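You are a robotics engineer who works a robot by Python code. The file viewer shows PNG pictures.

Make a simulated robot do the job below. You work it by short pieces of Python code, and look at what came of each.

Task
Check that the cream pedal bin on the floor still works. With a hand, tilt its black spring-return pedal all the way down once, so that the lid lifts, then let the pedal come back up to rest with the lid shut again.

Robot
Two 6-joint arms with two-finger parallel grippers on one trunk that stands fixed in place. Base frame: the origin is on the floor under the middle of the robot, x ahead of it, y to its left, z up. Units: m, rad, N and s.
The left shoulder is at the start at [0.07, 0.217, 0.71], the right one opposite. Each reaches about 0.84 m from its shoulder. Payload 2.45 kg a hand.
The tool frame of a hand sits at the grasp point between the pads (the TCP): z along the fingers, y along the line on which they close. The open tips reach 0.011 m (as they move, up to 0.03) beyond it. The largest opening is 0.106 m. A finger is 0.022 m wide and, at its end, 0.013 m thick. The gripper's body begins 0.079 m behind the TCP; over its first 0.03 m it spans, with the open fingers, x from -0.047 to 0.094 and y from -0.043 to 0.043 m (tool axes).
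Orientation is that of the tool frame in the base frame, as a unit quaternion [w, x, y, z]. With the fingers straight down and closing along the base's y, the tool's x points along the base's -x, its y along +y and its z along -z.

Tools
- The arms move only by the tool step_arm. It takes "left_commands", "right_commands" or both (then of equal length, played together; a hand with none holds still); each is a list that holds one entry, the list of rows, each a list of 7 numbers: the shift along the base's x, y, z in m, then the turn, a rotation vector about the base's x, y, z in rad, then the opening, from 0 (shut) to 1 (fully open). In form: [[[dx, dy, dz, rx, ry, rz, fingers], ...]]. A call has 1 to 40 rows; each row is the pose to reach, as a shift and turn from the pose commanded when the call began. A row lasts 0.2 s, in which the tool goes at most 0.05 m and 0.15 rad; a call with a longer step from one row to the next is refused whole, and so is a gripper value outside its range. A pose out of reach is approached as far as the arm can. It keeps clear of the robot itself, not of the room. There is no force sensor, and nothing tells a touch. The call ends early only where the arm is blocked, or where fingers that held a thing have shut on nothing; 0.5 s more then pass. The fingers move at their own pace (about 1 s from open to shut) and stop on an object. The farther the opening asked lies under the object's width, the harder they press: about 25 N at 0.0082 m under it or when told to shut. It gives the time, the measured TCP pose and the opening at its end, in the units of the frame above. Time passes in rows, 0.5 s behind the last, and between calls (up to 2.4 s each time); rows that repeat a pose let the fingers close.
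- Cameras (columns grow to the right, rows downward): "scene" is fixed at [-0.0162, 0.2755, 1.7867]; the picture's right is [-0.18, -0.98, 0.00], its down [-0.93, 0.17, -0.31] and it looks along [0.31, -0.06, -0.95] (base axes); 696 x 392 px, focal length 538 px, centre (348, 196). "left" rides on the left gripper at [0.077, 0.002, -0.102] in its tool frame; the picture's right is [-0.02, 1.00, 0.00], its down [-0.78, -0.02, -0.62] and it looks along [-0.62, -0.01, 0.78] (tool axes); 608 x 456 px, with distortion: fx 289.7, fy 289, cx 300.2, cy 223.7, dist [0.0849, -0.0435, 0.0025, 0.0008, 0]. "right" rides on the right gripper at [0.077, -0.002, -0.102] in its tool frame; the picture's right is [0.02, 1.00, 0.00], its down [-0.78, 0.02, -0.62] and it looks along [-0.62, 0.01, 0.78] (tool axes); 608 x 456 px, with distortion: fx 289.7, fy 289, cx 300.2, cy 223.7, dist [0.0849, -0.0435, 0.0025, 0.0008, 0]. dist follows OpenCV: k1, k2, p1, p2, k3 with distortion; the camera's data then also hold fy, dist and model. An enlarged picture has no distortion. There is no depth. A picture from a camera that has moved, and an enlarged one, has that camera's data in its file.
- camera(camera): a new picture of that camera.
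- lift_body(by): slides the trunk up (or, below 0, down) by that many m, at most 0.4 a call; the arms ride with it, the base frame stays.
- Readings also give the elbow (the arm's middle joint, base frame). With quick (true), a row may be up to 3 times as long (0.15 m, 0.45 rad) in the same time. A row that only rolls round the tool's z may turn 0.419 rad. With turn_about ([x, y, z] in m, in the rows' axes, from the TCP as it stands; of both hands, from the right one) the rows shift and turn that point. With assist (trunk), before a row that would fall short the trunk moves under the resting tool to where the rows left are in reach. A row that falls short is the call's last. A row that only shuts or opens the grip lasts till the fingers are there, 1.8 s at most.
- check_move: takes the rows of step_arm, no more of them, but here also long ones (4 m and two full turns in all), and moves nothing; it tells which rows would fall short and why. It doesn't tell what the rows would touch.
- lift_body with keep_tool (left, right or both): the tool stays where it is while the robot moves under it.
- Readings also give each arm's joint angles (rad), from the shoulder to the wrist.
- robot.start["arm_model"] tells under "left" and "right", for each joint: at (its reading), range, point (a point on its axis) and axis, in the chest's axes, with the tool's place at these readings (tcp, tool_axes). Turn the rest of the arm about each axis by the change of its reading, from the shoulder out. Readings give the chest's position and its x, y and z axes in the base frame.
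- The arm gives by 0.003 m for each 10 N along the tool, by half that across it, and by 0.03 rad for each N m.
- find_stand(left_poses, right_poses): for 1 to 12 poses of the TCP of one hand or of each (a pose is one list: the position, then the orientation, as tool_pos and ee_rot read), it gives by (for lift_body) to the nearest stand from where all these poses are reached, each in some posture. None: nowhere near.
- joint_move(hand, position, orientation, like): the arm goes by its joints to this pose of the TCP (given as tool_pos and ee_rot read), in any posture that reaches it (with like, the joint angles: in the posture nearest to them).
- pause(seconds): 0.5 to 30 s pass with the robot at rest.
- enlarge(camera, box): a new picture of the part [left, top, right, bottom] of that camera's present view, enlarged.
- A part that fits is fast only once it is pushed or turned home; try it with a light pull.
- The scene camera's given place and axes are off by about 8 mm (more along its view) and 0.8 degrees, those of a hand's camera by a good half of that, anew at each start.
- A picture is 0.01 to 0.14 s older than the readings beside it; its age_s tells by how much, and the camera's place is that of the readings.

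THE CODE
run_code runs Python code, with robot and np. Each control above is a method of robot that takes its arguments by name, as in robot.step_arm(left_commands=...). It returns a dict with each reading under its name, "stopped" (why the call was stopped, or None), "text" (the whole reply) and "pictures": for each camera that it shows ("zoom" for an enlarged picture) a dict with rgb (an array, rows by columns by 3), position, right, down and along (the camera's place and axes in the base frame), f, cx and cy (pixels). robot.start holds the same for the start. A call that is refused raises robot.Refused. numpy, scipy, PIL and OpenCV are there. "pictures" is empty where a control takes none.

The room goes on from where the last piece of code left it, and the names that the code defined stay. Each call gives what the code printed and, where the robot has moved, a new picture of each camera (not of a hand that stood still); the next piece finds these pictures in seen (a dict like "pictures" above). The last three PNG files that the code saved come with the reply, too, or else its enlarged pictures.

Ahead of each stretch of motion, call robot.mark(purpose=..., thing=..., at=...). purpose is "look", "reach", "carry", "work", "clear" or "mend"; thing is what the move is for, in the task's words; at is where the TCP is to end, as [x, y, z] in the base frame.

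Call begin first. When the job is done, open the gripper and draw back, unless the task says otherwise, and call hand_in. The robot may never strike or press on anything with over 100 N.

Request:
begin()

```text
The code runs in /workdir/runs/start0.
t: 0.0
left_tool_pos: [0.3047, 0.3484, 0.2685]
left_ee_rot: [-0.001, 0.0, 1.0, -0.001]
left_finger_gap: 0.1063
left_joint angles: [-0.552, 1.107, 0.0, 2.147, 0.899, -1.335, 0.525]
left_elbow: [0.0242, 0.4838, 0.5824]
right_tool_pos: [0.6408, -0.2169, 0.4129]
right_ee_rot: [0.0, 0.0, 1.0, -0.001]
right_finger_gap: 0.1058
right_joint angles: [0.922, 0.0, 0.0, 0.986, 0.0, -1.906, 0.0]
right_elbow: [0.3218, -0.2172, 0.5547]
trunk travel left (down, up): [-0.182, 0.758]
chest position: [0.002, 0.0008, 0.709]
chest axes: [[1.0, 0.0, -0.0027], [0.0, 1.0, -0.0009], [0.0027, 0.0009, 1.0]]
at 0 s; pictures: scene, right, left
```

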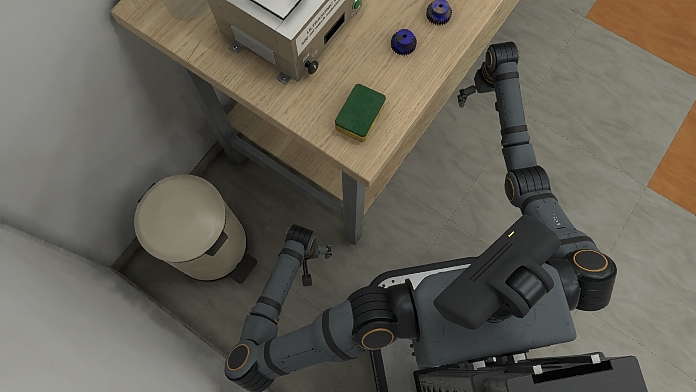

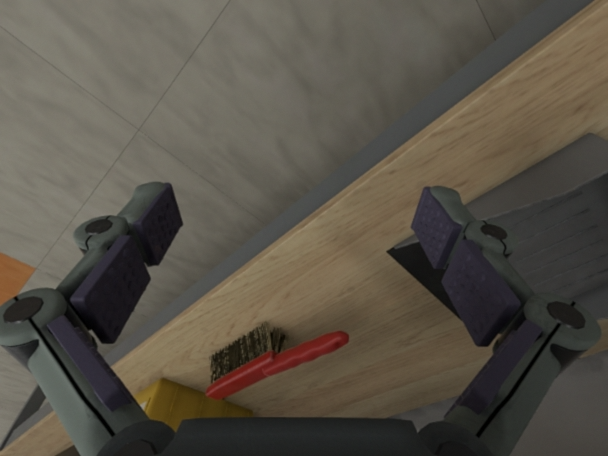

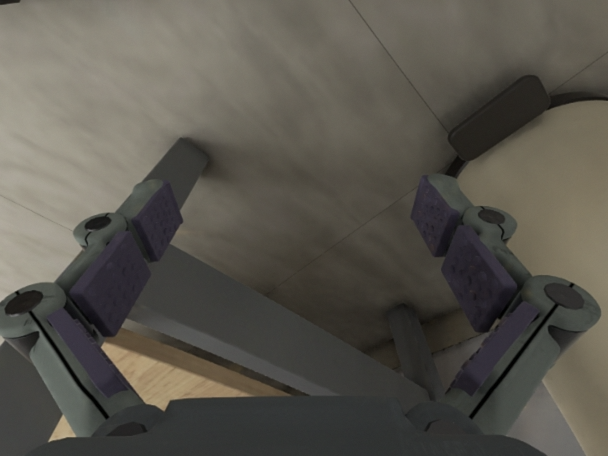

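```python
from PIL import Image
import cv2
S=robot.start
print(S.keys())
for k,p in S['pictures'].items():
    print(k,{a:b for a,b in p.items() if a!='rgb'})
print(S['arm_model'])
z1=robot.enlarge(camera='scene',box=[120,160,290,300])['pictures']['zoom']
z2=robot.enlarge(camera='left',box=[420,50,608,200])['pictures']['zoom']
z3=robot.enlarge(camera='scene',box=[200,230,280,300])['pictures']['zoom']
for i,z in enumerate([z1,z2,z3]):
    print({a:b for a,b in z.items() if a!='rgb'},z['rgb'].shape)
    Image.fromarray(z['rgb']).save(f'z{i+1}.png')
```

```text
dict_keys(['stopped', 'text', 't', 'left_tool_pos', 'left_ee_rot', 'left_finger_gap', 'left_joint angles', 'left_elbow', 'right_tool_pos', 'right_ee_rot', 'right_finger_gap', 'right_joint angles', 'right_elbow', 'trunk travel left (down, up)', 'chest position', 'chest axes', 'pictures', 'arm_model'])
scene {'position': array([-0.0162,  0.2755,  1.7867]), 'right': array([-0.1807, -0.9835,  0.    ]), 'down': array([-0.9343,  0.1717, -0.3125]), 'along': array([ 0.3074, -0.0565, -0.9499]), 'f': 538.5, 'cx': 348.0, 'cy': 196.0, 'age_s': 0.074}
right {'position': array([ 0.5623, -0.2184,  0.5136]), 'right': array([-2.330e-02,  9.998e-01, -2.000e-04]), 'down': array([0.7838, 0.0184, 0.6207]), 'along': array([ 0.6206,  0.0143, -0.784 ]), 'f': 289.7, 'cx': 300.2, 'cy': 223.7, 'fy': 289.0, 'dist': array([ 0.0849, -0.0435,  0.0025,  0.0008,  0.    ]), 'model': 'radial', 'age_s': 0.044}
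left {'position': array([0.2291, 0.3493, 0.3714]), 'right': array([ 0.0225,  0.9998, -0.0025]), 'down': array([ 0.7843, -0.0161,  0.6202]), 'along': array([ 0.62  , -0.0158, -0.7845]), 'f': 289.7, 'cx': 300.2, 'cy': 223.7, 'fy': 289.0, 'dist': array([ 0.0849, -0.0435,  0.0025,  0.0008,  0.    ]), 'model': 'radial', 'age_s': 0.054}
{'left': {'at': [-0.55187, 1.10689, 0.0, 2.14728, 0.8985, -1.33535, 0.525], 'range': [[-1.15192, 2.96706], [-0.40143, 2.56563], [0.0, 0.0], [0.03491, 2.51327], [-2.86234, 2.86234], [-2.00713, 0.95993], [-3.00197, 3.00197]], 'point': [[0.0681, 0.147, 0.0008], [0.0681, 0.216, 0.0008], [0.0472, 0.2959, -0.0332], [0.0238, 0.4823, -0.128], [0.1187, 0.4542, -0.1696], [0.3033, 0.3474, -0.22], [0.3036, 0.3474, -0.275]], 'axis': [[0.0, -1.0, -0.0009], [0.8529, 0.0005, -0.522], [0.0, 0.0, 0.0], [-0.4668, -0.4468, -0.7632], [-0.8424, 0.4872, 0.2301], [-0.5013, -0.8653, -0.0029], [-0.0043, -0.0009, 1.0]], 'slides': [False, False, False, False, False, False, False], 'tcp': [0.3043, 0.3476, -0.437], 'tool_axes': [[-1.0, 0.0001, -0.0043], [0.0001, 1.0, 0.0009], [0.0043, 0.0009, -1.0]]}, 'right': {'at': [0.92153, 0.0, 0.0, 0.98698, 0.0, -1.9066, 0.0], 'range': [[-1.15192, 2.96706], [-0.40143, 2.56563], [0.0, 0.0], [0.03491, 2.51327], [-2.86234, 2.86234], [-2.00713, 0.95993], [-3.00197, 3.00197]], 'point': [[0.0681, -0.1483, 0.0005], [0.0681, -0.2173, 0.0004], [0.1393, -0.2173, -0.0534], [0.3234, -0.2172, -0.1553], [0.4306, -0.2172, -0.1487], [0.6372, -0.2173, -0.0755], [0.6375, -0.2172, -0.1305]], 'axis': [[0.0, -1.0, -0.0009], [-0.6025, 0.0007, -0.7981], [0.0, 0.0, 0.0], [0.0, -1.0, -0.0009], [0.9426, -0.0003, 0.3338], [0.0, -1.0, -0.0009], [0.0045, 0.0009, -1.0]], 'slides': [False, False, False, False, False, False, False], 'tcp': [0.6382, -0.2171, -0.2925],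 'tool_axes': [[-1.0, 0.0, -0.0045], [0.0, 1.0, 0.0009], [0.0045, 0.0009, -1.0]]}}
{'position': array([-0.0162,  0.2755,  1.7867]), 'right': array([-0.1807, -0.9835,  0.    ]), 'down': array([-0.9343,  0.1717, -0.3125]), 'along': array([ 0.3074, -0.0565, -0.9499]), 'f': 1507.8, 'cx': 748.4, 'cy': 100.8, 'age_s': 0.074} (392, 696, 3)
{'position': array([0.2291, 0.3493, 0.3714]), 'right': array([ 0.0225,  0.9998, -0.0025]), 'down': array([ 0.7843, -0.0161,  0.6202]), 'along': array([ 0.62  , -0.0158, -0.7845]), 'f': 899.9, 'cx': -337.7, 'cy': 526.9, 'age_s': 0.054} (454, 608, 3)
{'position': array([-0.0162,  0.2755,  1.7867]), 'right': array([-0.1807, -0.9835,  0.    ]), 'down': array([-0.9343,  0.1717, -0.3125]), 'along': array([ 0.3074, -0.0565, -0.9499]), 'f': 3015.6, 'cx': 952.8, 'cy': -190.4, 'age_s': 0.074} (392, 696, 3)
at 0 s; pictures: z1.png, z2.png, z3.png
```

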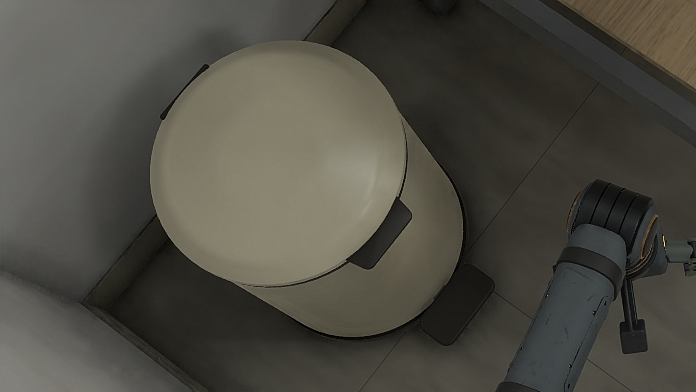

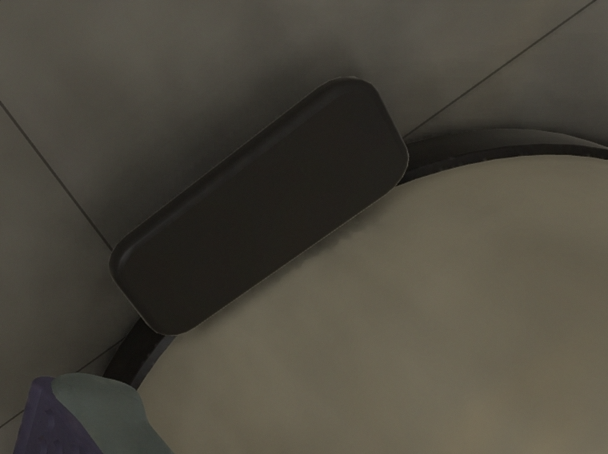

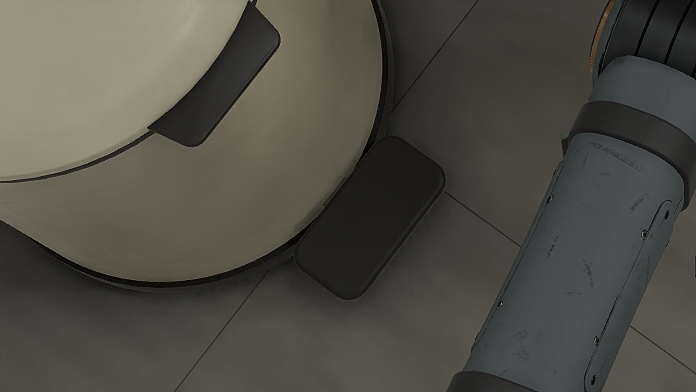

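```python
def ray(p,u,v):
    if 'dist' in p and p.get('dist') is not None:
        K=np.array([[p['f'],0,p['cx']],[0,p.get('fy',p['f']),p['cy']],[0,0,1]])
        x,y=cv2.undistortPoints(np.array([[[u,v]]],float),K,np.array(p['dist']))[0,0]
    else:
        x=(u-p['cx'])/p['f'];y=(v-p['cy'])/p['f']
    d=p['along']+x*p['right']+y*p['down']
    return np.array(p['position']),d/np.linalg.norm(d)
def atz(p,u,v,z):
    o,d=ray(p,u,v);return o+d*(z-o[2])/d[2]
def tri(*rs):
    A=np.zeros((3,3));b=np.zeros(3)
    for o,d in rs:
        M=np.eye(3)-np.outer(d,d);A+=M;b+=M@o
    X=np.linalg.solve(A,b)
    return X,[np.linalg.norm(np.cross(X-o,d)) for o,d in rs]
def proj(p,X):
    d=np.array(X)-p['position']
    c=np.array([d@p['right'],d@p['down'],d@p['along']])
    if 'dist' in p:
        K=np.array([[p['f'],0,p['cx']],[0,p.get('fy',p['f']),p['cy']],[0,0,1]])
        return cv2.projectPoints(c[None],np.zeros(3),np.zeros(3),K,np.array(p['dist']))[0][0,0]
    return np.array([p['cx']+p['f']*c[0]/c[2],p['cy']+p['f']*c[1]/c[2]])
np.set_printoptions(precision=4,suppress=True)
for n,a,b in [('A',(392,136),(168,336)),('B',(445,178),(110,262)),('C',(350,299),(355,76)),('D',(294,260),(409,168))]:
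    print(n,tri(ray(z3,*a),ray(z2,*b)))
# floor seams
for n,a in [('seam1',(478,0)),('seam1',(393,110)),('seam1',(265,275)),('seam1',(175,391)),('seam2',(447,193)),('seam2',(519,245))]:
    print(n,atz(z3,*a,0))
for n,a in [('seam1',(595,0)),('seam1',(406,135)),('seam2',(0,101)),('seam2',(111,247))]:
    print(n,atz(z2,*a,0))
def bright(z,name,g=0.55,s=2):
    im=(255*(z['rgb']/255.)**g).astype(np.uint8)
    im=cv2.resize(im,None,fx=s,fy=s,interpolation=cv2.INTER_CUBIC)
    Image.fromarray(im).save(name)
bright(z1,'a.png');bright(z2,'b.png');bright(z3,'c.png')
```

```text
A (array([0.3981, 0.535 , 0.055 ]), [np.float64(0.008933647592309232), np.float64(0.008933647592309309)])
B (array([0.3695, 0.5076, 0.0502]), [np.float64(0.00809259770936432), np.float64(0.008092597709364381)])
C (array([0.3065, 0.5654, 0.061 ]), [np.float64(0.008104176797231634), np.float64(0.008104176797231587)])
D (array([0.3349, 0.5952, 0.0611]), [np.float64(0.007831792973467857), np.float64(0.007831792973467712)])
seam1 [0.494  0.4767 0.    ]
seam1 [0.4352 0.5363 0.    ]
seam1 [0.3497 0.6233 0.    ]
seam1 [0.2913 0.6828 0.    ]
seam2 [0.379  0.5107 0.    ]
seam2 [0.3402 0.4726 0.    ]
seam1 [ 0.2885  0.6818 -0.    ]
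seam1 [0.3335 0.6366 0.    ]
seam2 [0.3177 0.4756 0.    ]
seam2 [0.3761 0.5344 0.    ]
at 0 s; pictures: a.png, b.png, c.png
```

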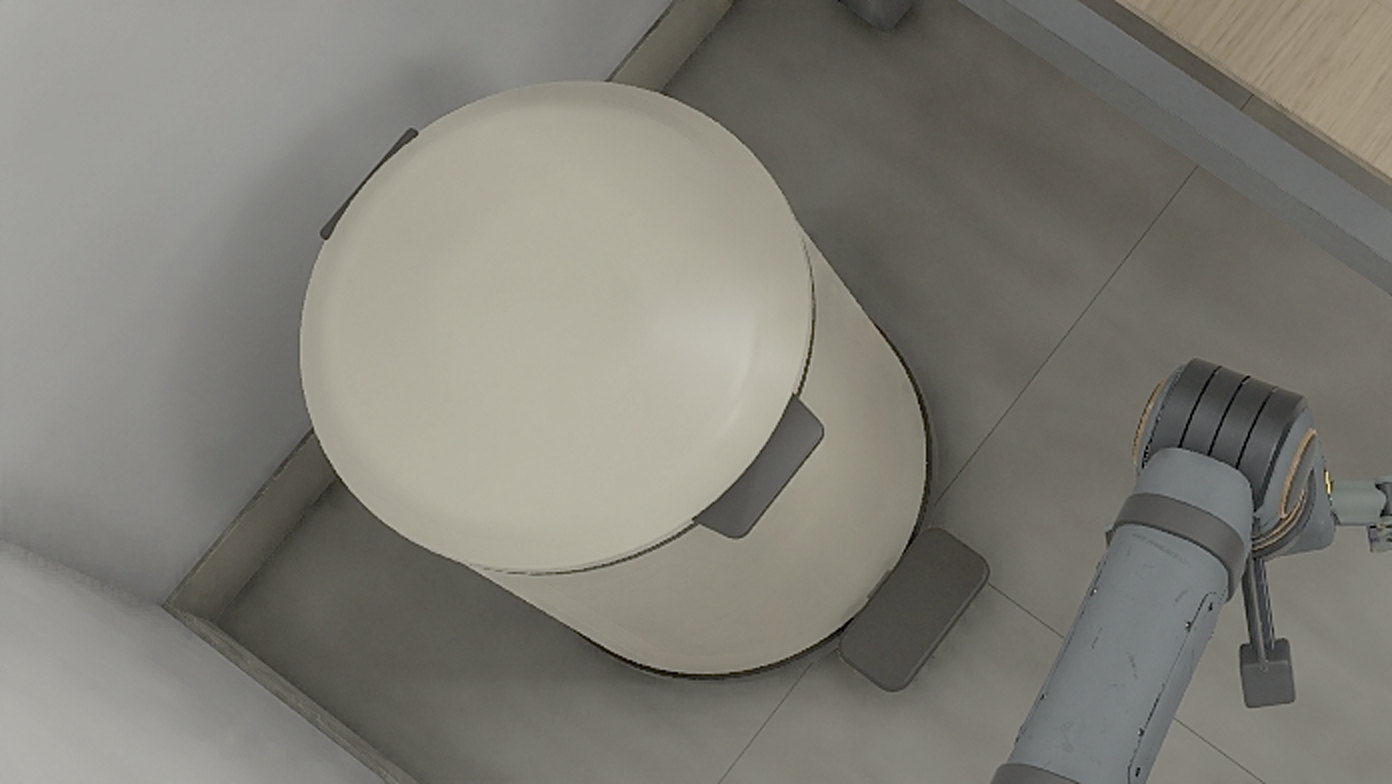

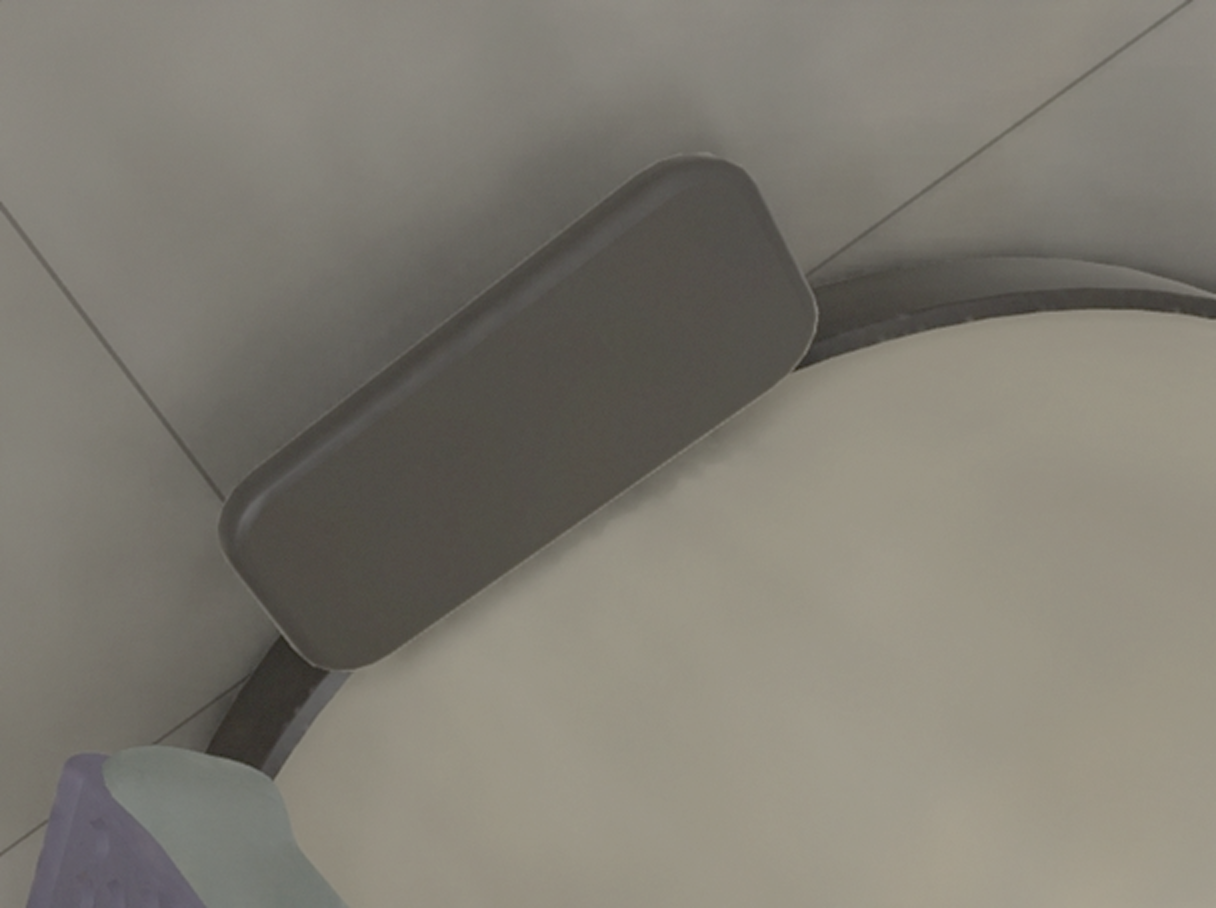

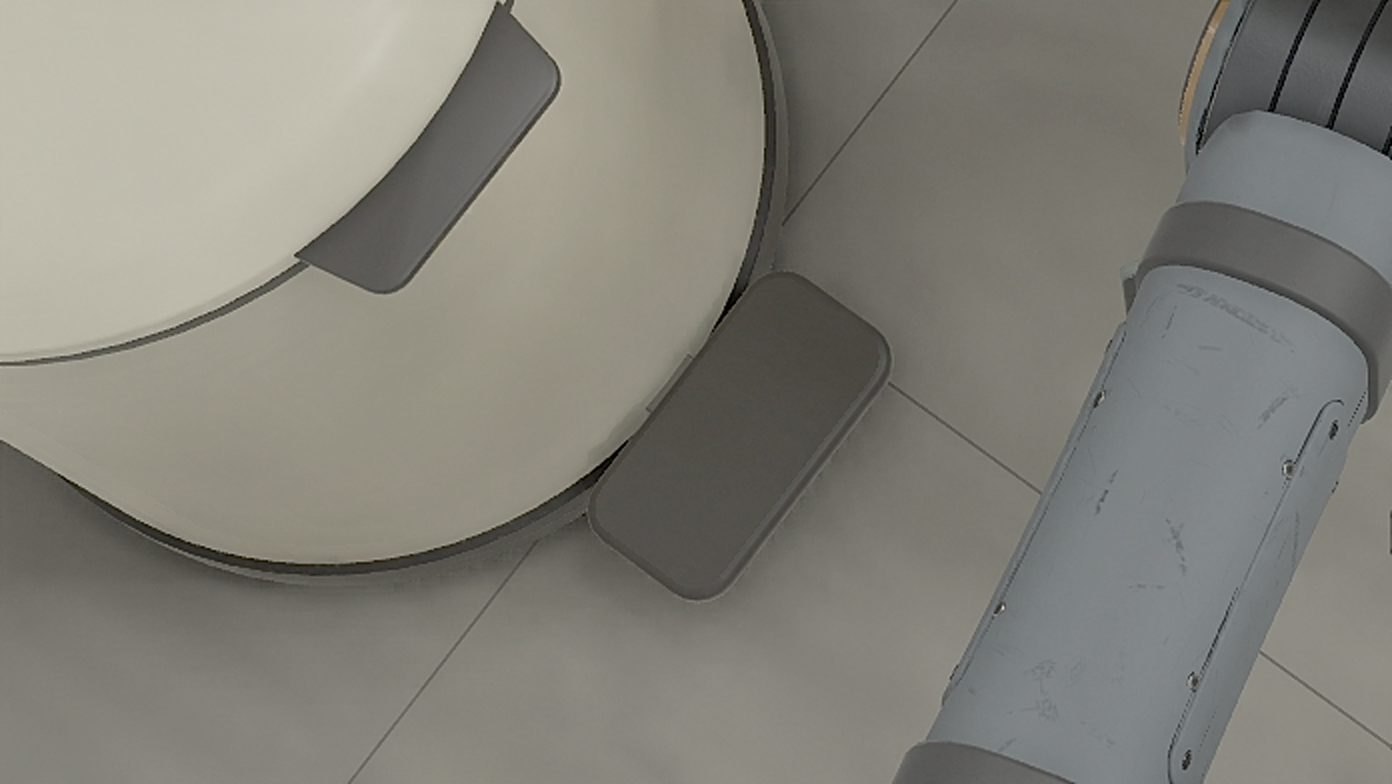

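```python
from scipy.spatial.transform import Rotation as Rot
from scipy.optimize import least_squares
o=z3['position']
P0=np.array([(0.9725-0.1318)/2,(0.9725+0.1318)/2,0]);P1=np.array([(0.970-0.1583)/2,(0.970+0.1583)/2,0])
a=(P0-o)/np.linalg.norm(P0-o);b=(P1-o)/np.linalg.norm(P1-o)
Rc=Rot.from_rotvec(np.cross(a,b))
def fix(p):
    q=dict(p)
    for k in('right','down','along'):q[k]=Rc.apply(p[k])
    return q
z3f=fix(z3);z1f=fix(z1);scf=fix(S['pictures']['scene'])
for n,a,b in [('A',(392,136),(168,336)),('B',(445,178),(110,262)),('C',(350,299),(355,76)),('D',(294,260),(409,168))]:
    print(n,tri(ray(z3f,*a),ray(z2,*b)))
def circ(P):
    P=np.array(P)[:,:2]
    r=least_squares(lambda c:np.linalg.norm(P-c[:2],axis=1)-c[2],[*P.mean(0),0.1]);return r.x,np.abs(r.fun).max()
base=[(765,10),(785,100),(783,200),(560,522),(450,567),(330,586),(230,575),(130,525)]
print('base',circ([atz(z3f,u/2,v/2,0) for u,v in base]))
body=[(742,0),(764,100),(755,230),(570,475),(450,543),(330,565),(200,547),(100,500)]
for h in(0.03,0.04):print('body',circ([atz(z3f,u/2,v/2,h) for u,v in body]))
lid=[(580,81),(420,130),(322,245),(300,350),(340,470),(440,553),(540,572),(690,520),(795,392),(813,310),(770,175),(680,100)]
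for h in(0.3,0.35,0.4,0.42,0.45):print('lid',h,circ([atz(z1f,u/2,v/2,h) for u,v in lid]), atz(z1f,825/2,432/2,h),atz(z1f,740/2,538/2,h))
print('wall corner',atz(z1f,218/2,622/2,0),atz(z1f,335/2,480/2,0),atz(z1f,395/2,780/2,0))
print('leg',atz(scf,353,242,0),atz(S['pictures']['left'],195,150,0))
print('base',atz(scf,375,280,0.25),atz(scf,372,380,0.25),atz(scf,470,259,0.25))
```

```text
A (array([0.3939, 0.5436, 0.047 ]), [np.float64(1.9149134472624187e-05), np.float64(1.9149134472734528e-05)])
B (array([0.3663, 0.5171, 0.0379]), [np.float64(0.0007296472193133084), np.float64(0.0007296472193133976)])
C (array([0.3042, 0.5806, 0.0383]), [np.float64(0.0008850261556315443), np.float64(0.0008850261556315227)])
D (array([0.3322, 0.6089, 0.0442]), [np.float64(1.235223761364605e-05), np.float64(1.235223761370197e-05)])
base (array([0.4601, 0.6706, 0.1266]), np.float64(0.001169960332337877))
body (array([0.4585, 0.6692, 0.1237]), np.float64(0.0018031143571233949))
body (array([0.4558, 0.6669, 0.123 ]), np.float64(0.0017928501415889198))
lid 0.3 (array([0.4771, 0.6826, 0.1303]), np.float64(0.0014388041910255722)) [0.3933 0.5538 0.3   ] [0.3468 0.6018 0.3   ]
lid 0.35 (array([0.4605, 0.6689, 0.1259]), np.float64(0.0013904150007117144)) [0.3796 0.5445 0.35  ] [0.3346 0.5908 0.35  ]
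lid 0.4 (array([0.4439, 0.6552, 0.1215]), np.float64(0.0013420258104673982)) [0.3658 0.5351 0.4   ] [0.3224 0.5798 0.4   ]
lid 0.42 (array([0.4373, 0.6497, 0.1198]), np.float64(0.0013226701345278868)) [0.3603 0.5314 0.42  ] [0.3175 0.5755 0.42  ]
lid 0.45 (array([0.4273, 0.6415, 0.1171]), np.float64(0.0012936366202199873)) [0.352  0.5258 0.45  ] [0.3102 0.5689 0.45  ]
wall corner [0.4252 0.9797 0.    ] [0.4995 0.9055 0.    ] [0.3127 0.882  0.    ]
leg [0.3831 0.1946 0.    ] [0.3927 0.203  0.    ]
base [0.207  0.1642 0.25  ] [-0.0565  0.2244  0.25  ] [ 0.2175 -0.117   0.25  ]
at 0 s; pictures: none, as the robot has not moved
```

```python
M=S['arm_model']['left']
def fk(q,chest=None):
    cp=np.array(S['chest position']);ca=np.array(S['chest axes']).T
    R=np.eye(3);t=np.zeros(3);pts=[]
    for i in range(7):
        p=np.array(M['point'][i]);a=np.array(M['axis'][i])
        pts.append(R@p+t)
        if np.linalg.norm(a)<.5:continue
        Ri=Rot.from_rotvec(a/np.linalg.norm(a)*(q[i]-M['at'][i])).as_matrix()
        t=t+R@(p-Ri@p);R=R@Ri
    return ca@(R@np.array(M['tcp'])+t)+cp, ca@R@np.array(M['tool_axes']).T, [ca@p+cp for p in pts]
def ik(p,R,q0):
    def f(q):
        a,b,_=fk(q);return np.r_[a-p,0.3*Rot.from_matrix(b@R.T).as_rotvec(),q[2]]
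    r=least_squares(f,q0);return r.x,np.abs(r.fun).max()
def q2R(q):return Rot.from_quat([q[1],q[2],q[3],q[0]])
C=np.array([0.459,0.670,0]);u=np.array([-0.7135,-0.7007,0]);w=np.cross([0,0,1],u)
def ori(tilt):
    z=-u*np.sin(tilt)+np.array([0,0,-np.cos(tilt)]);x=u*np.cos(tilt)+np.array([0,0,-np.sin(tilt)])
    return Rot.from_matrix(np.c_[x,np.cross(z,x),z])
p0=np.array(S['left_tool_pos']);R0=q2R(S['left_ee_rot'])
for n,a in [('w',(130,278)),('w',(180,317)),('w',(222,350))]: print(atz(scf,*a,0))
for tilt in (15,20,25):
    R1=ori(np.radians(tilt));zt=R1.as_matrix()[:,2]
    tip=C+u*0.16+[0,0,0.085];p1=tip-0.03*zt
    rv=(R1*R0.inv()).as_rotvec();q=np.array(S['left_joint angles'])
    print('tilt',tilt,p1,rv)
    for s in np.linspace(0,1,6):
        q,e=ik(p0+s*(p1-p0),(Rot.from_rotvec(rv*s)*R0).as_matrix(),q);_,_,P=fk(q)
        print(round(s,1),q,round(e,4),'elbow',P[3],'wall',round((0.57-(P[3][1]-P[3][0]))/1.414,3),'wrist r',round(np.linalg.norm((P[5]-C)[:2]),3),round(P[5][2],3))
    q,e=ik(p1-[0,0,0.075],R1.as_matrix(),q);print(q,e,fk(q)[2][3])
    print(robot.check_move(left_commands=[[[*(p1-p0),*rv,0],[*(p1-p0-[0,0,0.08]),*rv,0]]])['text'])
```

```text
[0.3957 0.9469 0.    ]
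[0.2387 0.7936 0.    ]
[0.1113 0.6702 0.    ]
tilt 15 [0.3393 0.5524 0.114 ] [ 0.1043 -0.2496  0.772 ]
0.0 [-0.5468  1.0888  0.      2.1393  0.8924 -1.3445  0.511 ] 0.0 elbow [0.0236 0.4805 0.5762] wall 0.08 wrist r 0.356 0.486
0.2 [-0.5872  1.1053 -0.      2.0094  0.8717 -1.1876  0.5854] 0.0 elbow [0.0207 0.4828 0.5818] wall 0.076 wrist r 0.326 0.454
0.4 [-0.5664  1.0361  0.      1.8594  0.8242 -1.0963  0.6147] 0.0 elbow [0.0137 0.4729 0.5656] wall 0.078 wrist r 0.298 0.422
0.6 [-0.5031  0.9425  0.      1.6875  0.7731 -1.0223  0.6259] 0.0 elbow [0.0117 0.4576 0.5419] wall 0.088 wrist r 0.272 0.39
0.8 [-0.4074  0.85    0.      1.4884  0.7267 -0.9439  0.6299] 0.0 elbow [0.0194 0.4404 0.5173] wall 0.105 wrist r 0.247 0.357
1.0 [-0.2777  0.7656 -0.      1.2493  0.689  -0.8505  0.6242] 0.0 elbow [0.0397 0.423  0.4949] wall 0.132 wrist r 0.224 0.324
[-0.0264  0.5775 -0.      0.8037  0.6357 -0.6783  0.3636] 3.1689833535075707e-09 [0.0931 0.3793 0.4594]
every row is in reach
tilt 20 [0.3375 0.5507 0.1132] [ 0.1381 -0.3324  0.7685]
0.0 [-0.5468  1.0888  0.      2.1393  0.8924 -1.3445  0.511 ] 0.0 elbow [0.0236 0.4805 0.5762] wall 0.08 wrist r 0.356 0.486
0.2 [-0.6066  1.1196 -0.      2.0213  0.8549 -1.1621  0.6088] 0.0 elbow [0.0204 0.4847 0.5859] wall 0.075 wrist r 0.33 0.454
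0.4 [-0.5996  1.05   -0.      1.8822  0.7839 -1.0548  0.6581] 0.0 elbow [0.0109 0.475  0.5705] wall 0.075 wrist r 0.306 0.421
0.6 [-0.5463  0.9491  0.      1.7207  0.7085 -0.9675  0.6873] 0.0 elbow [0.0053 0.4587 0.5459] wall 0.082 wrist r 0.284 0.387
0.8 [-0.4595  0.8485 -0.      1.5323  0.6385 -0.8748  0.7124] 0.0 elbow [0.0093 0.4401 0.5199] wall 0.098 wrist r 0.264 0.353
1.0 [-0.34    0.7571  0.      1.3063  0.577  -0.7662  0.7351] 0.0 elbow [0.0258 0.4212 0.4956] wall 0.123 wrist r 0.245 0.317
[-0.0976  0.5654  0.      0.8787  0.5391 -0.5907  0.478 ] 1.3747621374626817e-09 [0.0751 0.3763 0.4564]
every row is in reach
tilt 25 [0.3358 0.549  0.1122] [ 0.172  -0.4152  0.7641]
0.0 [-0.5468  1.0888  0.      2.1393  0.8924 -1.3445  0.511 ] 0.0 elbow [0.0236 0.4805 0.5762] wall 0.08 wrist r 0.356 0.486
0.2 [-0.6256  1.1331  0.      2.0328  0.8364 -1.1376  0.6325] 0.0 elbow [0.0202 0.4864 0.5898] wall 0.073 wrist r 0.334 0.453
0.4 [-0.6307  1.0602 -0.      1.9031  0.7376 -1.017   0.7021] 0.0 elbow [0.0082 0.4765 0.5745] wall 0.072 wrist r 0.314 0.42
0.6 [-0.5848  0.9489 -0.      1.7491  0.6326 -0.9187  0.7496] 0.0 elbow [-0.001   0.4587  0.5485] wall 0.078 wrist r 0.297 0.384
0.8 [-0.5036  0.8379  0.      1.5668  0.5318 -0.8133  0.7982] 0.0 elbow [-0.0001  0.438   0.5207] wall 0.093 wrist r 0.28 0.347
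1.0 [-0.3892  0.738  -0.      1.3462  0.4345 -0.6904  0.8566] 0.0 elbow [0.0139 0.4171 0.4945] wall 0.118 wrist r 0.264 0.309
[-0.1502  0.5467 -0.      0.9244  0.4049 -0.5016  0.6107] 9.534041195413678e-10 [0.0613 0.3715 0.4536]
every row is in reach
at 0 s; pictures: scene
```

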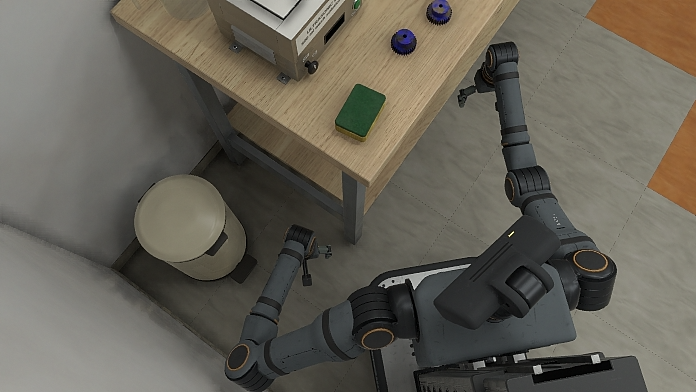

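```python
R1=ori(np.radians(20));zt=R1.as_matrix()[:,2]
tip=C+u*0.16+[0,0,0.075];p1=tip-0.03*zt
rv=(R1*R0.inv()).as_rotvec()
N=16;rows=[];q=np.array(S['left_joint angles'])
for i in range(0,N+1):
    t=i/N;s=3*t*t-2*t**3
    sz=s+0.5*s*(1-s);sr=s-0.3*s*(1-s)
    d=(p1-p0)*np.array([s,s,sz])
    if i: rows.append([*map(float,d),*map(float,rv*sr),float(max(0,1-i/8))])
    q,e=ik(p0+d,(Rot.from_rotvec(rv*sr)*R0).as_matrix(),q);_,_,P=fk(q)
    print(i,p0+d,'wall',round((0.57-(P[3][1]-P[3][0]))/1.414,3),'tcp r',round(np.linalg.norm((p0+d-C)[:2]),3))
print(robot.check_move(left_commands=[rows])['text'])
```

```text
0 [0.3047 0.3484 0.2685] wall 0.08 tcp r 0.357
1 [0.3051 0.3507 0.2657] wall 0.08 tcp r 0.354
2 [0.3061 0.3571 0.258 ] wall 0.08 tcp r 0.348
3 [0.3077 0.3671 0.2463] wall 0.079 tcp r 0.339
4 [0.3098 0.38   0.2318] wall 0.08 tcp r 0.326
5 [0.3123 0.3953 0.2154] wall 0.081 tcp r 0.311
6 [0.3151 0.4124 0.1983] wall 0.084 tcp r 0.295
7 [0.318  0.4307 0.1813] wall 0.088 tcp r 0.278
8 [0.3211 0.4495 0.1652] wall 0.093 tcp r 0.26
9 [0.3242 0.4684 0.1505] wall 0.098 tcp r 0.243
10 [0.3271 0.4867 0.1376] wall 0.105 tcp r 0.226
11 [0.3299 0.5038 0.1268] wall 0.111 tcp r 0.21
12 [0.3324 0.5191 0.1181] wall 0.117 tcp r 0.197
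13 [0.3345 0.532  0.1115] wall 0.123 tcp r 0.186
14 [0.3361 0.542  0.1069] wall 0.127 tcp r 0.177
15 [0.3372 0.5484 0.1041] wall 0.13 tcp r 0.172
16 [0.3375 0.5507 0.1032] wall 0.131 tcp r 0.17
every row is in reach
at 0 s; pictures: scene
```

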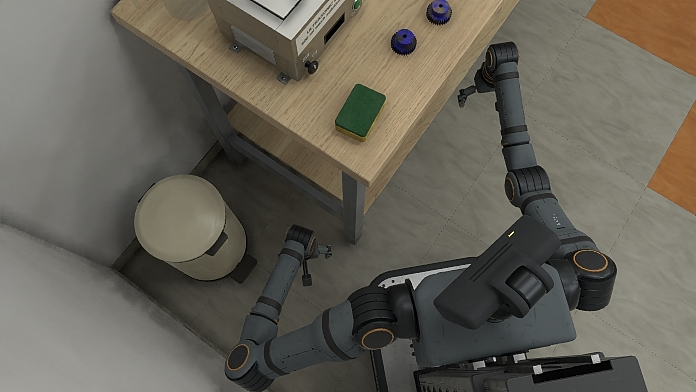

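```python
robot.mark(purpose='reach',thing='black pedal of the cream pedal bin',at=[float(x) for x in p1])
r=robot.step_arm(left_commands=[rows]);print(r['text'])
cmd=p1.copy()
```

```text
t: 4.5
left_tool_pos: [0.3379, 0.551, 0.1052]
left_ee_rot: [0.161, -0.374, 0.911, 0.066]
left_finger_gap: 0.0
left_joint angles: [-0.326, 0.738, 0.0, 1.285, 0.564, -0.756, 0.726]
left_elbow: [0.0269, 0.418, 0.4903]
right_tool_pos: [0.6409, -0.217, 0.4131]
right_ee_rot: [0.0, 0.0, 1.0, -0.001]
right_finger_gap: 0.1058
right_joint angles: [0.923, 0.0, 0.0, 0.984, 0.0, -1.906, 0.0]
right_elbow: [0.3253, -0.2172, 0.5527]
left joints allow a turn about the tool's z of: [3.665, -2.269]
trunk travel left (down, up): [-0.182, 0.758]
chest position: [0.002, 0.0009, 0.709]
chest axes: [[1.0, 0.0, -0.0027], [0.0, 1.0, -0.0011], [0.0027, 0.0011, 1.0]]
at 4 s; pictures: scene, left
```

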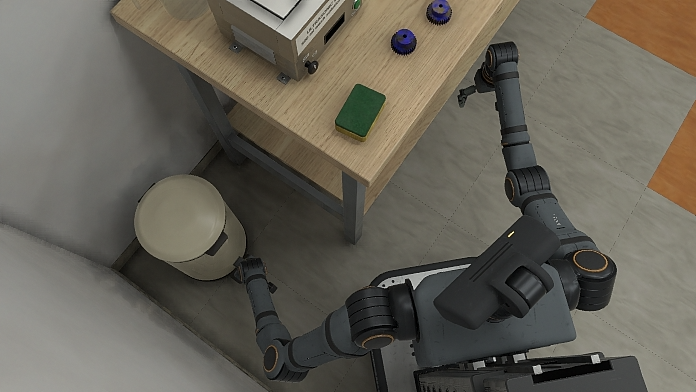

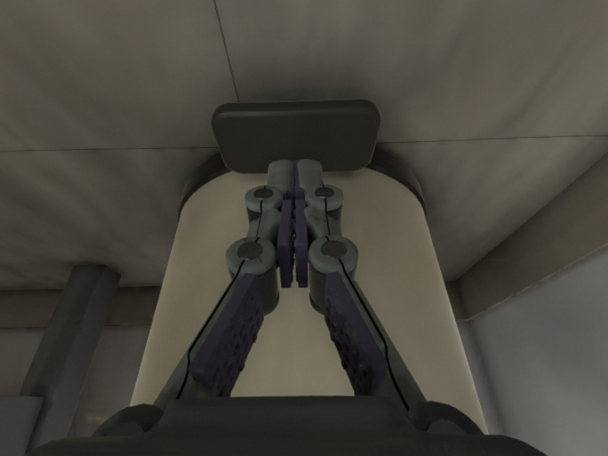

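```python
L1=seen['left'];r1=r
z4=robot.enlarge(camera='left',box=[190,70,410,235])['pictures']['zoom']
bright(z4,'a.png')
print({a:b for a,b in z4.items() if a!='rgb'})
Rt=q2R(r['left_ee_rot']).as_matrix();pt=np.array(r['left_tool_pos'])
o,d=ray(L1,295,160);ot=Rt.T@(o-pt);dt=Rt.T@d
for x in (0.006,0.011):print('tip',ot+dt*(x-ot[0])/dt[0])
```

```text
{'position': array([0.2612, 0.4752, 0.1744]), 'right': array([-0.6872,  0.7265,  0.0071]), 'down': array([0.3841, 0.355 , 0.8524]), 'along': array([ 0.6168,  0.5884, -0.5229]), 'f': 807.9, 'cx': 304.7, 'cy': 422.8, 'age_s': 0.047}
tip [ 0.006  -0.0046  0.0448]
tip [ 0.011  -0.0043  0.0345]
at 4 s; pictures: a.png
```

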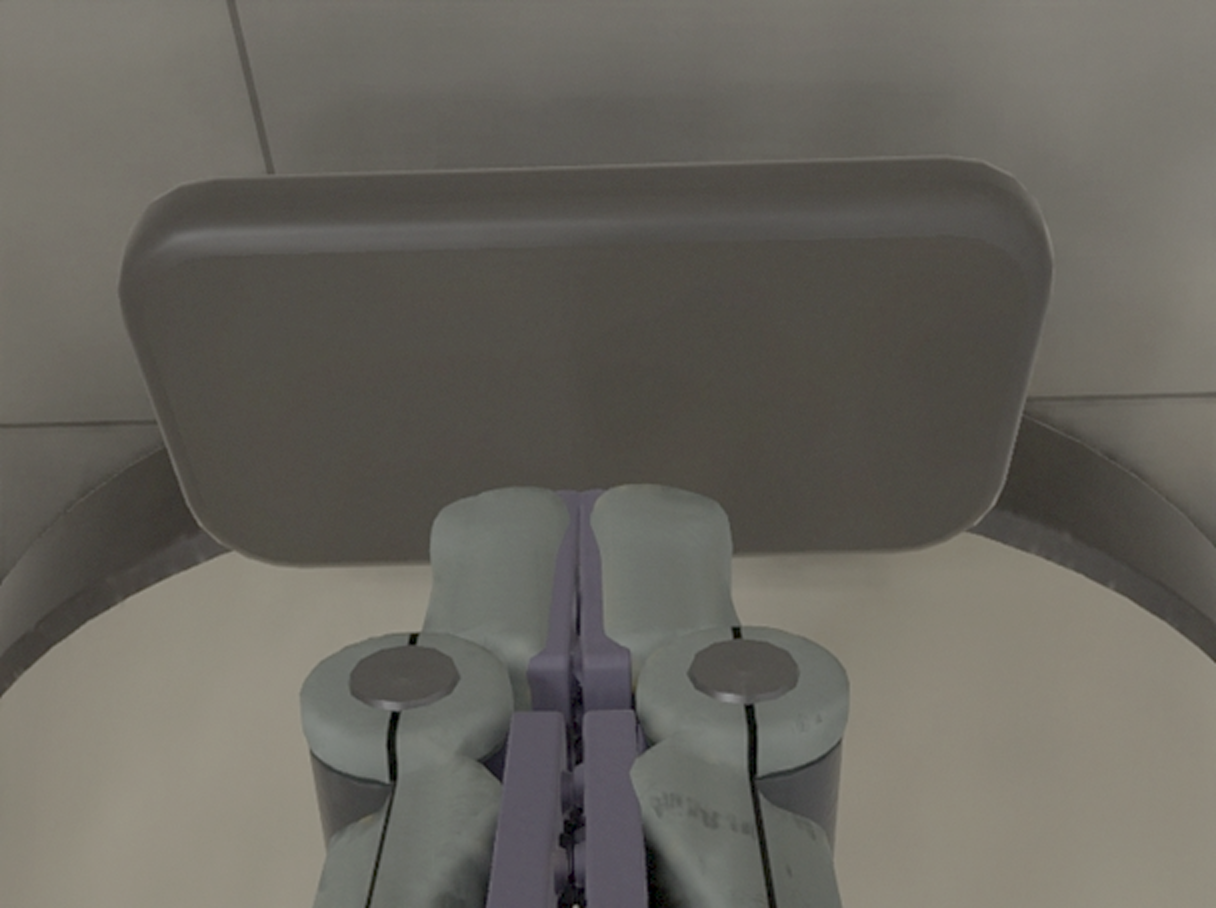

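```python
sil4=np.array([(270,175),(600,165),(930,156),(1010,178),(1053,265),(1030,390),(1000,495),(960,532),(900,550),(750,554),(420,564),(300,566),(235,550),(195,515),(155,415),(119,290),(150,203)])/2
sil2=np.array([(260,465),(450,320),(630,180),(700,152),(750,178),(785,240),(818,315),(795,370),(600,512),(390,655),(340,671),(290,645),(250,590),(219,530)])/2
sil3=np.array([(785,270),(840,300),(891,360),(810,480),(735,582),(697,601),(640,570),(588,510),(670,390),(745,293)])/2
def model(x):
    cx,cy,cz,yaw,pit,W,D,T,rc=x[:9]
    P=[]
    for sx,sy,a0 in((1,1,0),(-1,1,90),(-1,-1,180),(1,-1,270)):
        for a in np.radians(a0+np.linspace(0,90,7)):
            for zz,ins in((0,0.002),(-0.002,0),(-T+0.002,0),(-T,0.002)):
                P.append([sx*(D/2-rc)+(rc-ins)*np.cos(a),sy*(W/2-rc)+(rc-ins)*np.sin(a),zz])
    return Rot.from_euler('ZY',[yaw,pit]).apply(P)+[cx,cy,cz]
from scipy.spatial import ConvexHull
def projN(p,X):
    d=X-p['position'];z=d@p['along']
    return np.c_[p['cx']+p['f']*(d@p['right'])/z,p['cy']+p['f']*(d@p['down'])/z]
def sd(p,X,sil):
    E=ConvexHull(projN(p,X)).equations
    return (sil@E[:,:2].T+E[:,2]).max(1)
def f(x):
    X=model(x)
    return np.r_[sd(z4,X,sil4),sd(z2,X+[x[11],x[12],0],sil2),sd(z3f,X+[x[9],x[10],0],sil3),x[9:11]/0.003,x[11:13]/0.002]
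res=least_squares(f,[0.349,0.562,0.044,np.radians(224.5),0,0.095,0.048,0.009,0.01,0,0,0,0],x_scale=0.01,diff_step=None)
xf=res.x;print(xf,np.degrees(xf[3:5]),np.abs(res.fun).max())
for n,a in [('seam1',(0,426)),('seam1',(155,422)),('seam1',(1030,399)),('seam1',(1215,394)),('seam2',(232,0)),('seam2',(271,173))]:
    P=atz(z4,a[0]/2,a[1]/2,0);print(n,P,P[0]+P[1],P[1]-P[0])
print('base',circ([atz(z4,a/2,b/2,0) for a,b in [(0,585),(70,505),(165,443),(1028,410),(1130,465),(1215,550)]]))
```

```text
[ 0.3524  0.5597  0.0419  3.9257  0.0957  0.0961  0.0492  0.007   0.0126
 -0.0023  0.0033 -0.0023  0.0041] [224.9237   5.4845] 2.0542201060452547
seam1 [0.4424 0.5271 0.    ] 0.9695246751351153 0.08464279858506407
seam1 [0.4265 0.543  0.    ] 0.9695316658891584 0.11651013855966658
seam1 [0.3377 0.6318 0.    ] 0.9694582481134018 0.2941262519157983
seam1 [0.3191 0.6503 0.    ] 0.9694062776041272 0.3311715716759364
seam2 [0.3647 0.5171 0.    ] 0.8817969068233099 0.15230589219335122
seam2 [0.3804 0.5324 0.    ] 0.9128029544609368 0.15204025132253068
base (array([0.4595, 0.6669, 0.1249]), np.float64(0.00042666933137773533))
at 4 s; pictures: none, as the robot has not moved
```

```python
def go(target,N,ease=True):
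    global cmd
    d=np.array(target)-cmd;rows=[]
    for i in range(1,N+1):
        t=i/N;s=3*t*t-2*t**3 if ease else t
        rows.append([*map(float,d*s),0.,0.,0.,0.])
    r=robot.step_arm(left_commands=[rows]);cmd=np.array(target)
    print('cmd',cmd,'stopped',r['stopped']);print(r['text']);return r
tg=cmd-u*0.002;tg[2]=0.055
robot.mark(purpose='work',thing='black pedal of the cream pedal bin',at=[float(x) for x in tg])
r2=go(tg,10)
z5=robot.enlarge(camera='left',box=[170,70,430,265])['pictures']['zoom'];bright(z5,'a.png')
z6=robot.enlarge(camera='scene',box=[100,140,290,300])['pictures']['zoom'];bright(z6,'b.png')
```

```text
cmd [0.3389 0.5521 0.055 ] stopped None
t: 6.9
left_tool_pos: [0.3393, 0.5504, 0.061]
left_ee_rot: [0.16, -0.373, 0.911, 0.065]
left_finger_gap: 0.0
left_joint angles: [-0.182, 0.618, 0.0, 1.037, 0.539, -0.661, 0.567]
left_elbow: [0.0526, 0.39, 0.4651]
right_tool_pos: [0.6402, -0.2167, 0.4132]
right_ee_rot: [0.0, 0.0, 1.0, 0.0]
right_finger_gap: 0.1058
right_joint angles: [0.923, 0.0, 0.0, 0.983, -0.002, -1.906, 0.0]
right_elbow: [0.3253, -0.2172, 0.5527]
left joints allow a turn about the tool's z of: [3.491, -2.443]
trunk travel left (down, up): [-0.182, 0.758]
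chest position: [0.0016, -0.001, 0.7093]
chest axes: [[1.0, -0.0001, -0.0019], [0.0001, 1.0, 0.0003], [0.0019, -0.0003, 1.0]]
at 7 s; pictures: scene, left, a.png, b.png
```

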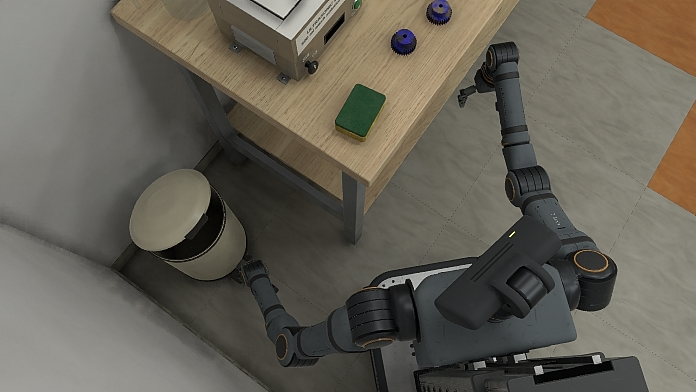

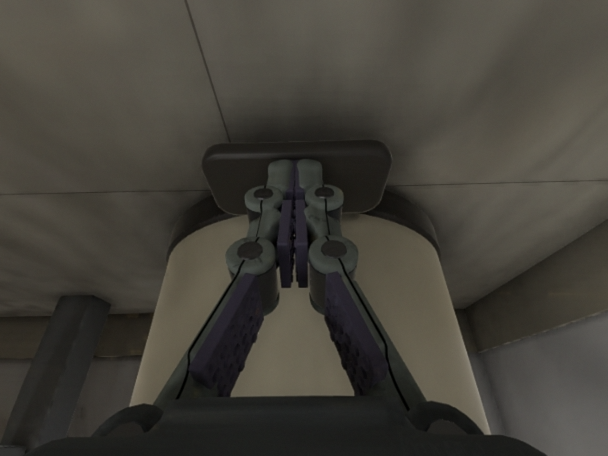

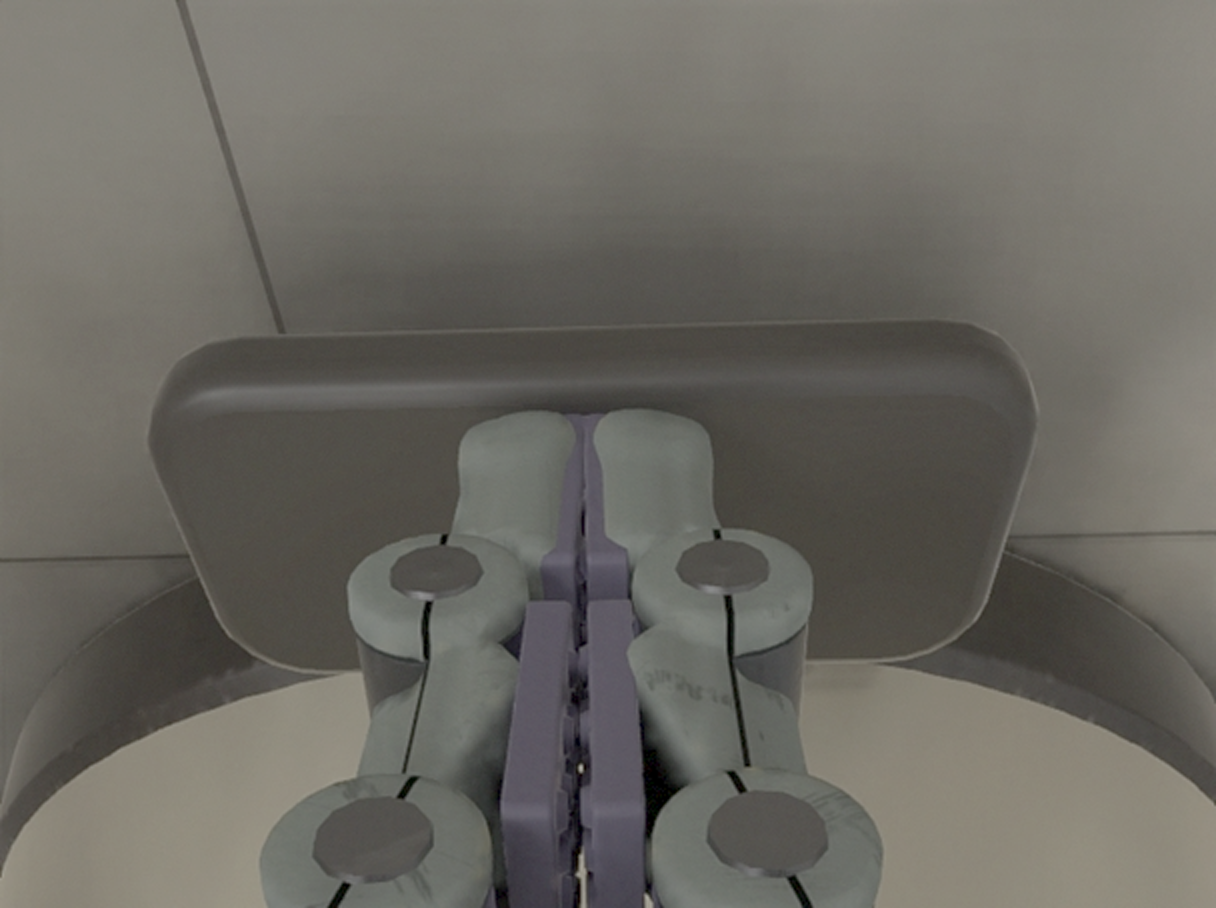

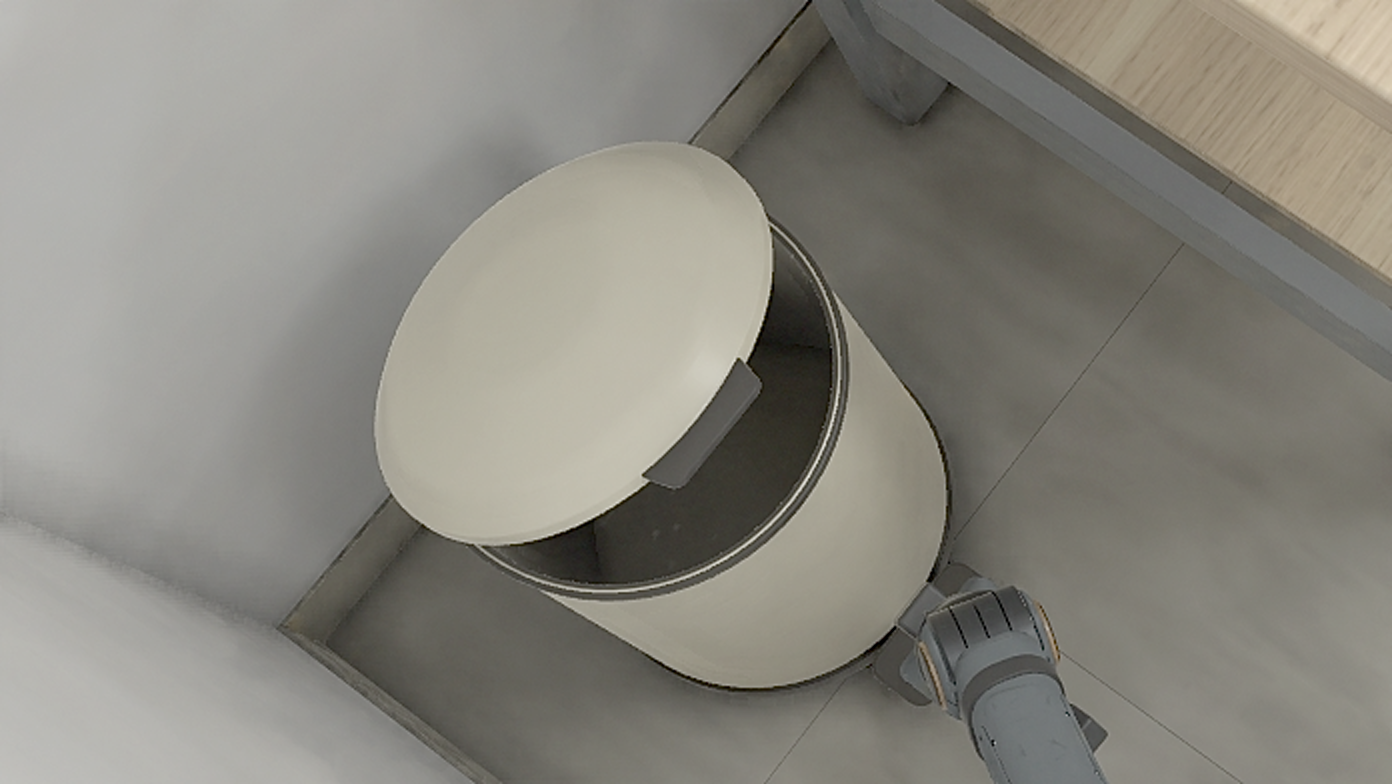

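```python
u=np.array([-0.7071,-0.7071,0]);w=np.cross([0,0,1],u)
H=(atz(z1f,415/2,132/2,0.35)+atz(z1f,325/2,238/2,0.35))/2
T0=[atz(z1f,825/2,432/2,0.35),atz(z1f,740/2,538/2,0.35)]
def lidang(z,pts):
    zf=fix(z)
    def g(a):return np.concatenate([proj(zf,H+Rot.from_rotvec(-w*a[0]).apply(T-H))-np.array(p)/2 for T,p in zip(T0,pts)])
    r=least_squares(g,[0.6]);return np.degrees(r.x),r.fun
print(lidang(z6,[(762,386),(677,489)]))
def pedfit(z,sil):
    def g(y):
        x=xf.copy();x[:3]=y[:3];x[4]=y[3];return sd(z,model(x),np.array(sil)/2)
    r=least_squares(g,[*xf[:3],0.1],x_scale=0.01);x=xf.copy();x[:3]=r.x[:3];x[4]=r.x[3]
    return r.x[:3],np.degrees(r.x[3]),np.abs(r.fun).max(),'lowest',model(x)[:,2].min()
print(pedfit(z5,[(283,334),(600,326),(930,319),(1000,338),(1039,412),(1008,535),(982,615),(900,659),(820,661),(330,673),(260,657),(222,622),(190,552),(148,440),(180,361)]))
```

```text
(array([27.5524]), array([-0.9777,  0.8278,  0.8574, -0.7739]))
(array([0.3518, 0.5604, 0.031 ]), np.float64(7.719647027081414), np.float64(1.5277620046060747), 'lowest', np.float64(0.02102913470884368))
at 7 s; pictures: none, as the robot has not moved
```

```python
tg=cmd-u*0.002;tg[2]=0.039
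robot.mark(purpose='work',thing='black pedal of the cream pedal bin',at=[float(x) for x in tg])
r3=go(tg,6)
z7=robot.enlarge(camera='left',box=[170,70,430,265])['pictures']['zoom'];bright(z7,'a.png')
z8=robot.enlarge(camera='scene',box=[70,120,290,300])['pictures']['zoom'];bright(z8,'b.png')
```

```text
cmd [0.3404 0.5535 0.039 ] stopped None
t: 8.6
left_tool_pos: [0.3398, 0.5525, 0.0432]
left_ee_rot: [0.159, -0.373, 0.912, 0.067]
left_finger_gap: 0.0
left_joint angles: [-0.11, 0.578, 0.0, 0.911, 0.539, -0.611, 0.496]
left_elbow: [0.0731, 0.379, 0.459]
right_tool_pos: [0.6399, -0.2176, 0.4139]
right_ee_rot: [0.0, 0.0, 1.0, -0.001]
right_finger_gap: 0.1058
right_joint angles: [0.923, 0.0, 0.0, 0.984, -0.002, -1.908, 0.0]
right_elbow: [0.3253, -0.2172, 0.5527]
left joints allow a turn about the tool's z of: [3.491, -2.443]
trunk travel left (down, up): [-0.182, 0.758]
chest position: [0.0018, -0.0007, 0.7093]
chest axes: [[1.0, 0.0, -0.0022], [0.0, 1.0, 0.0], [0.0022, 0.0, 1.0]]
at 9 s; pictures: scene, left, a.png, b.png
```

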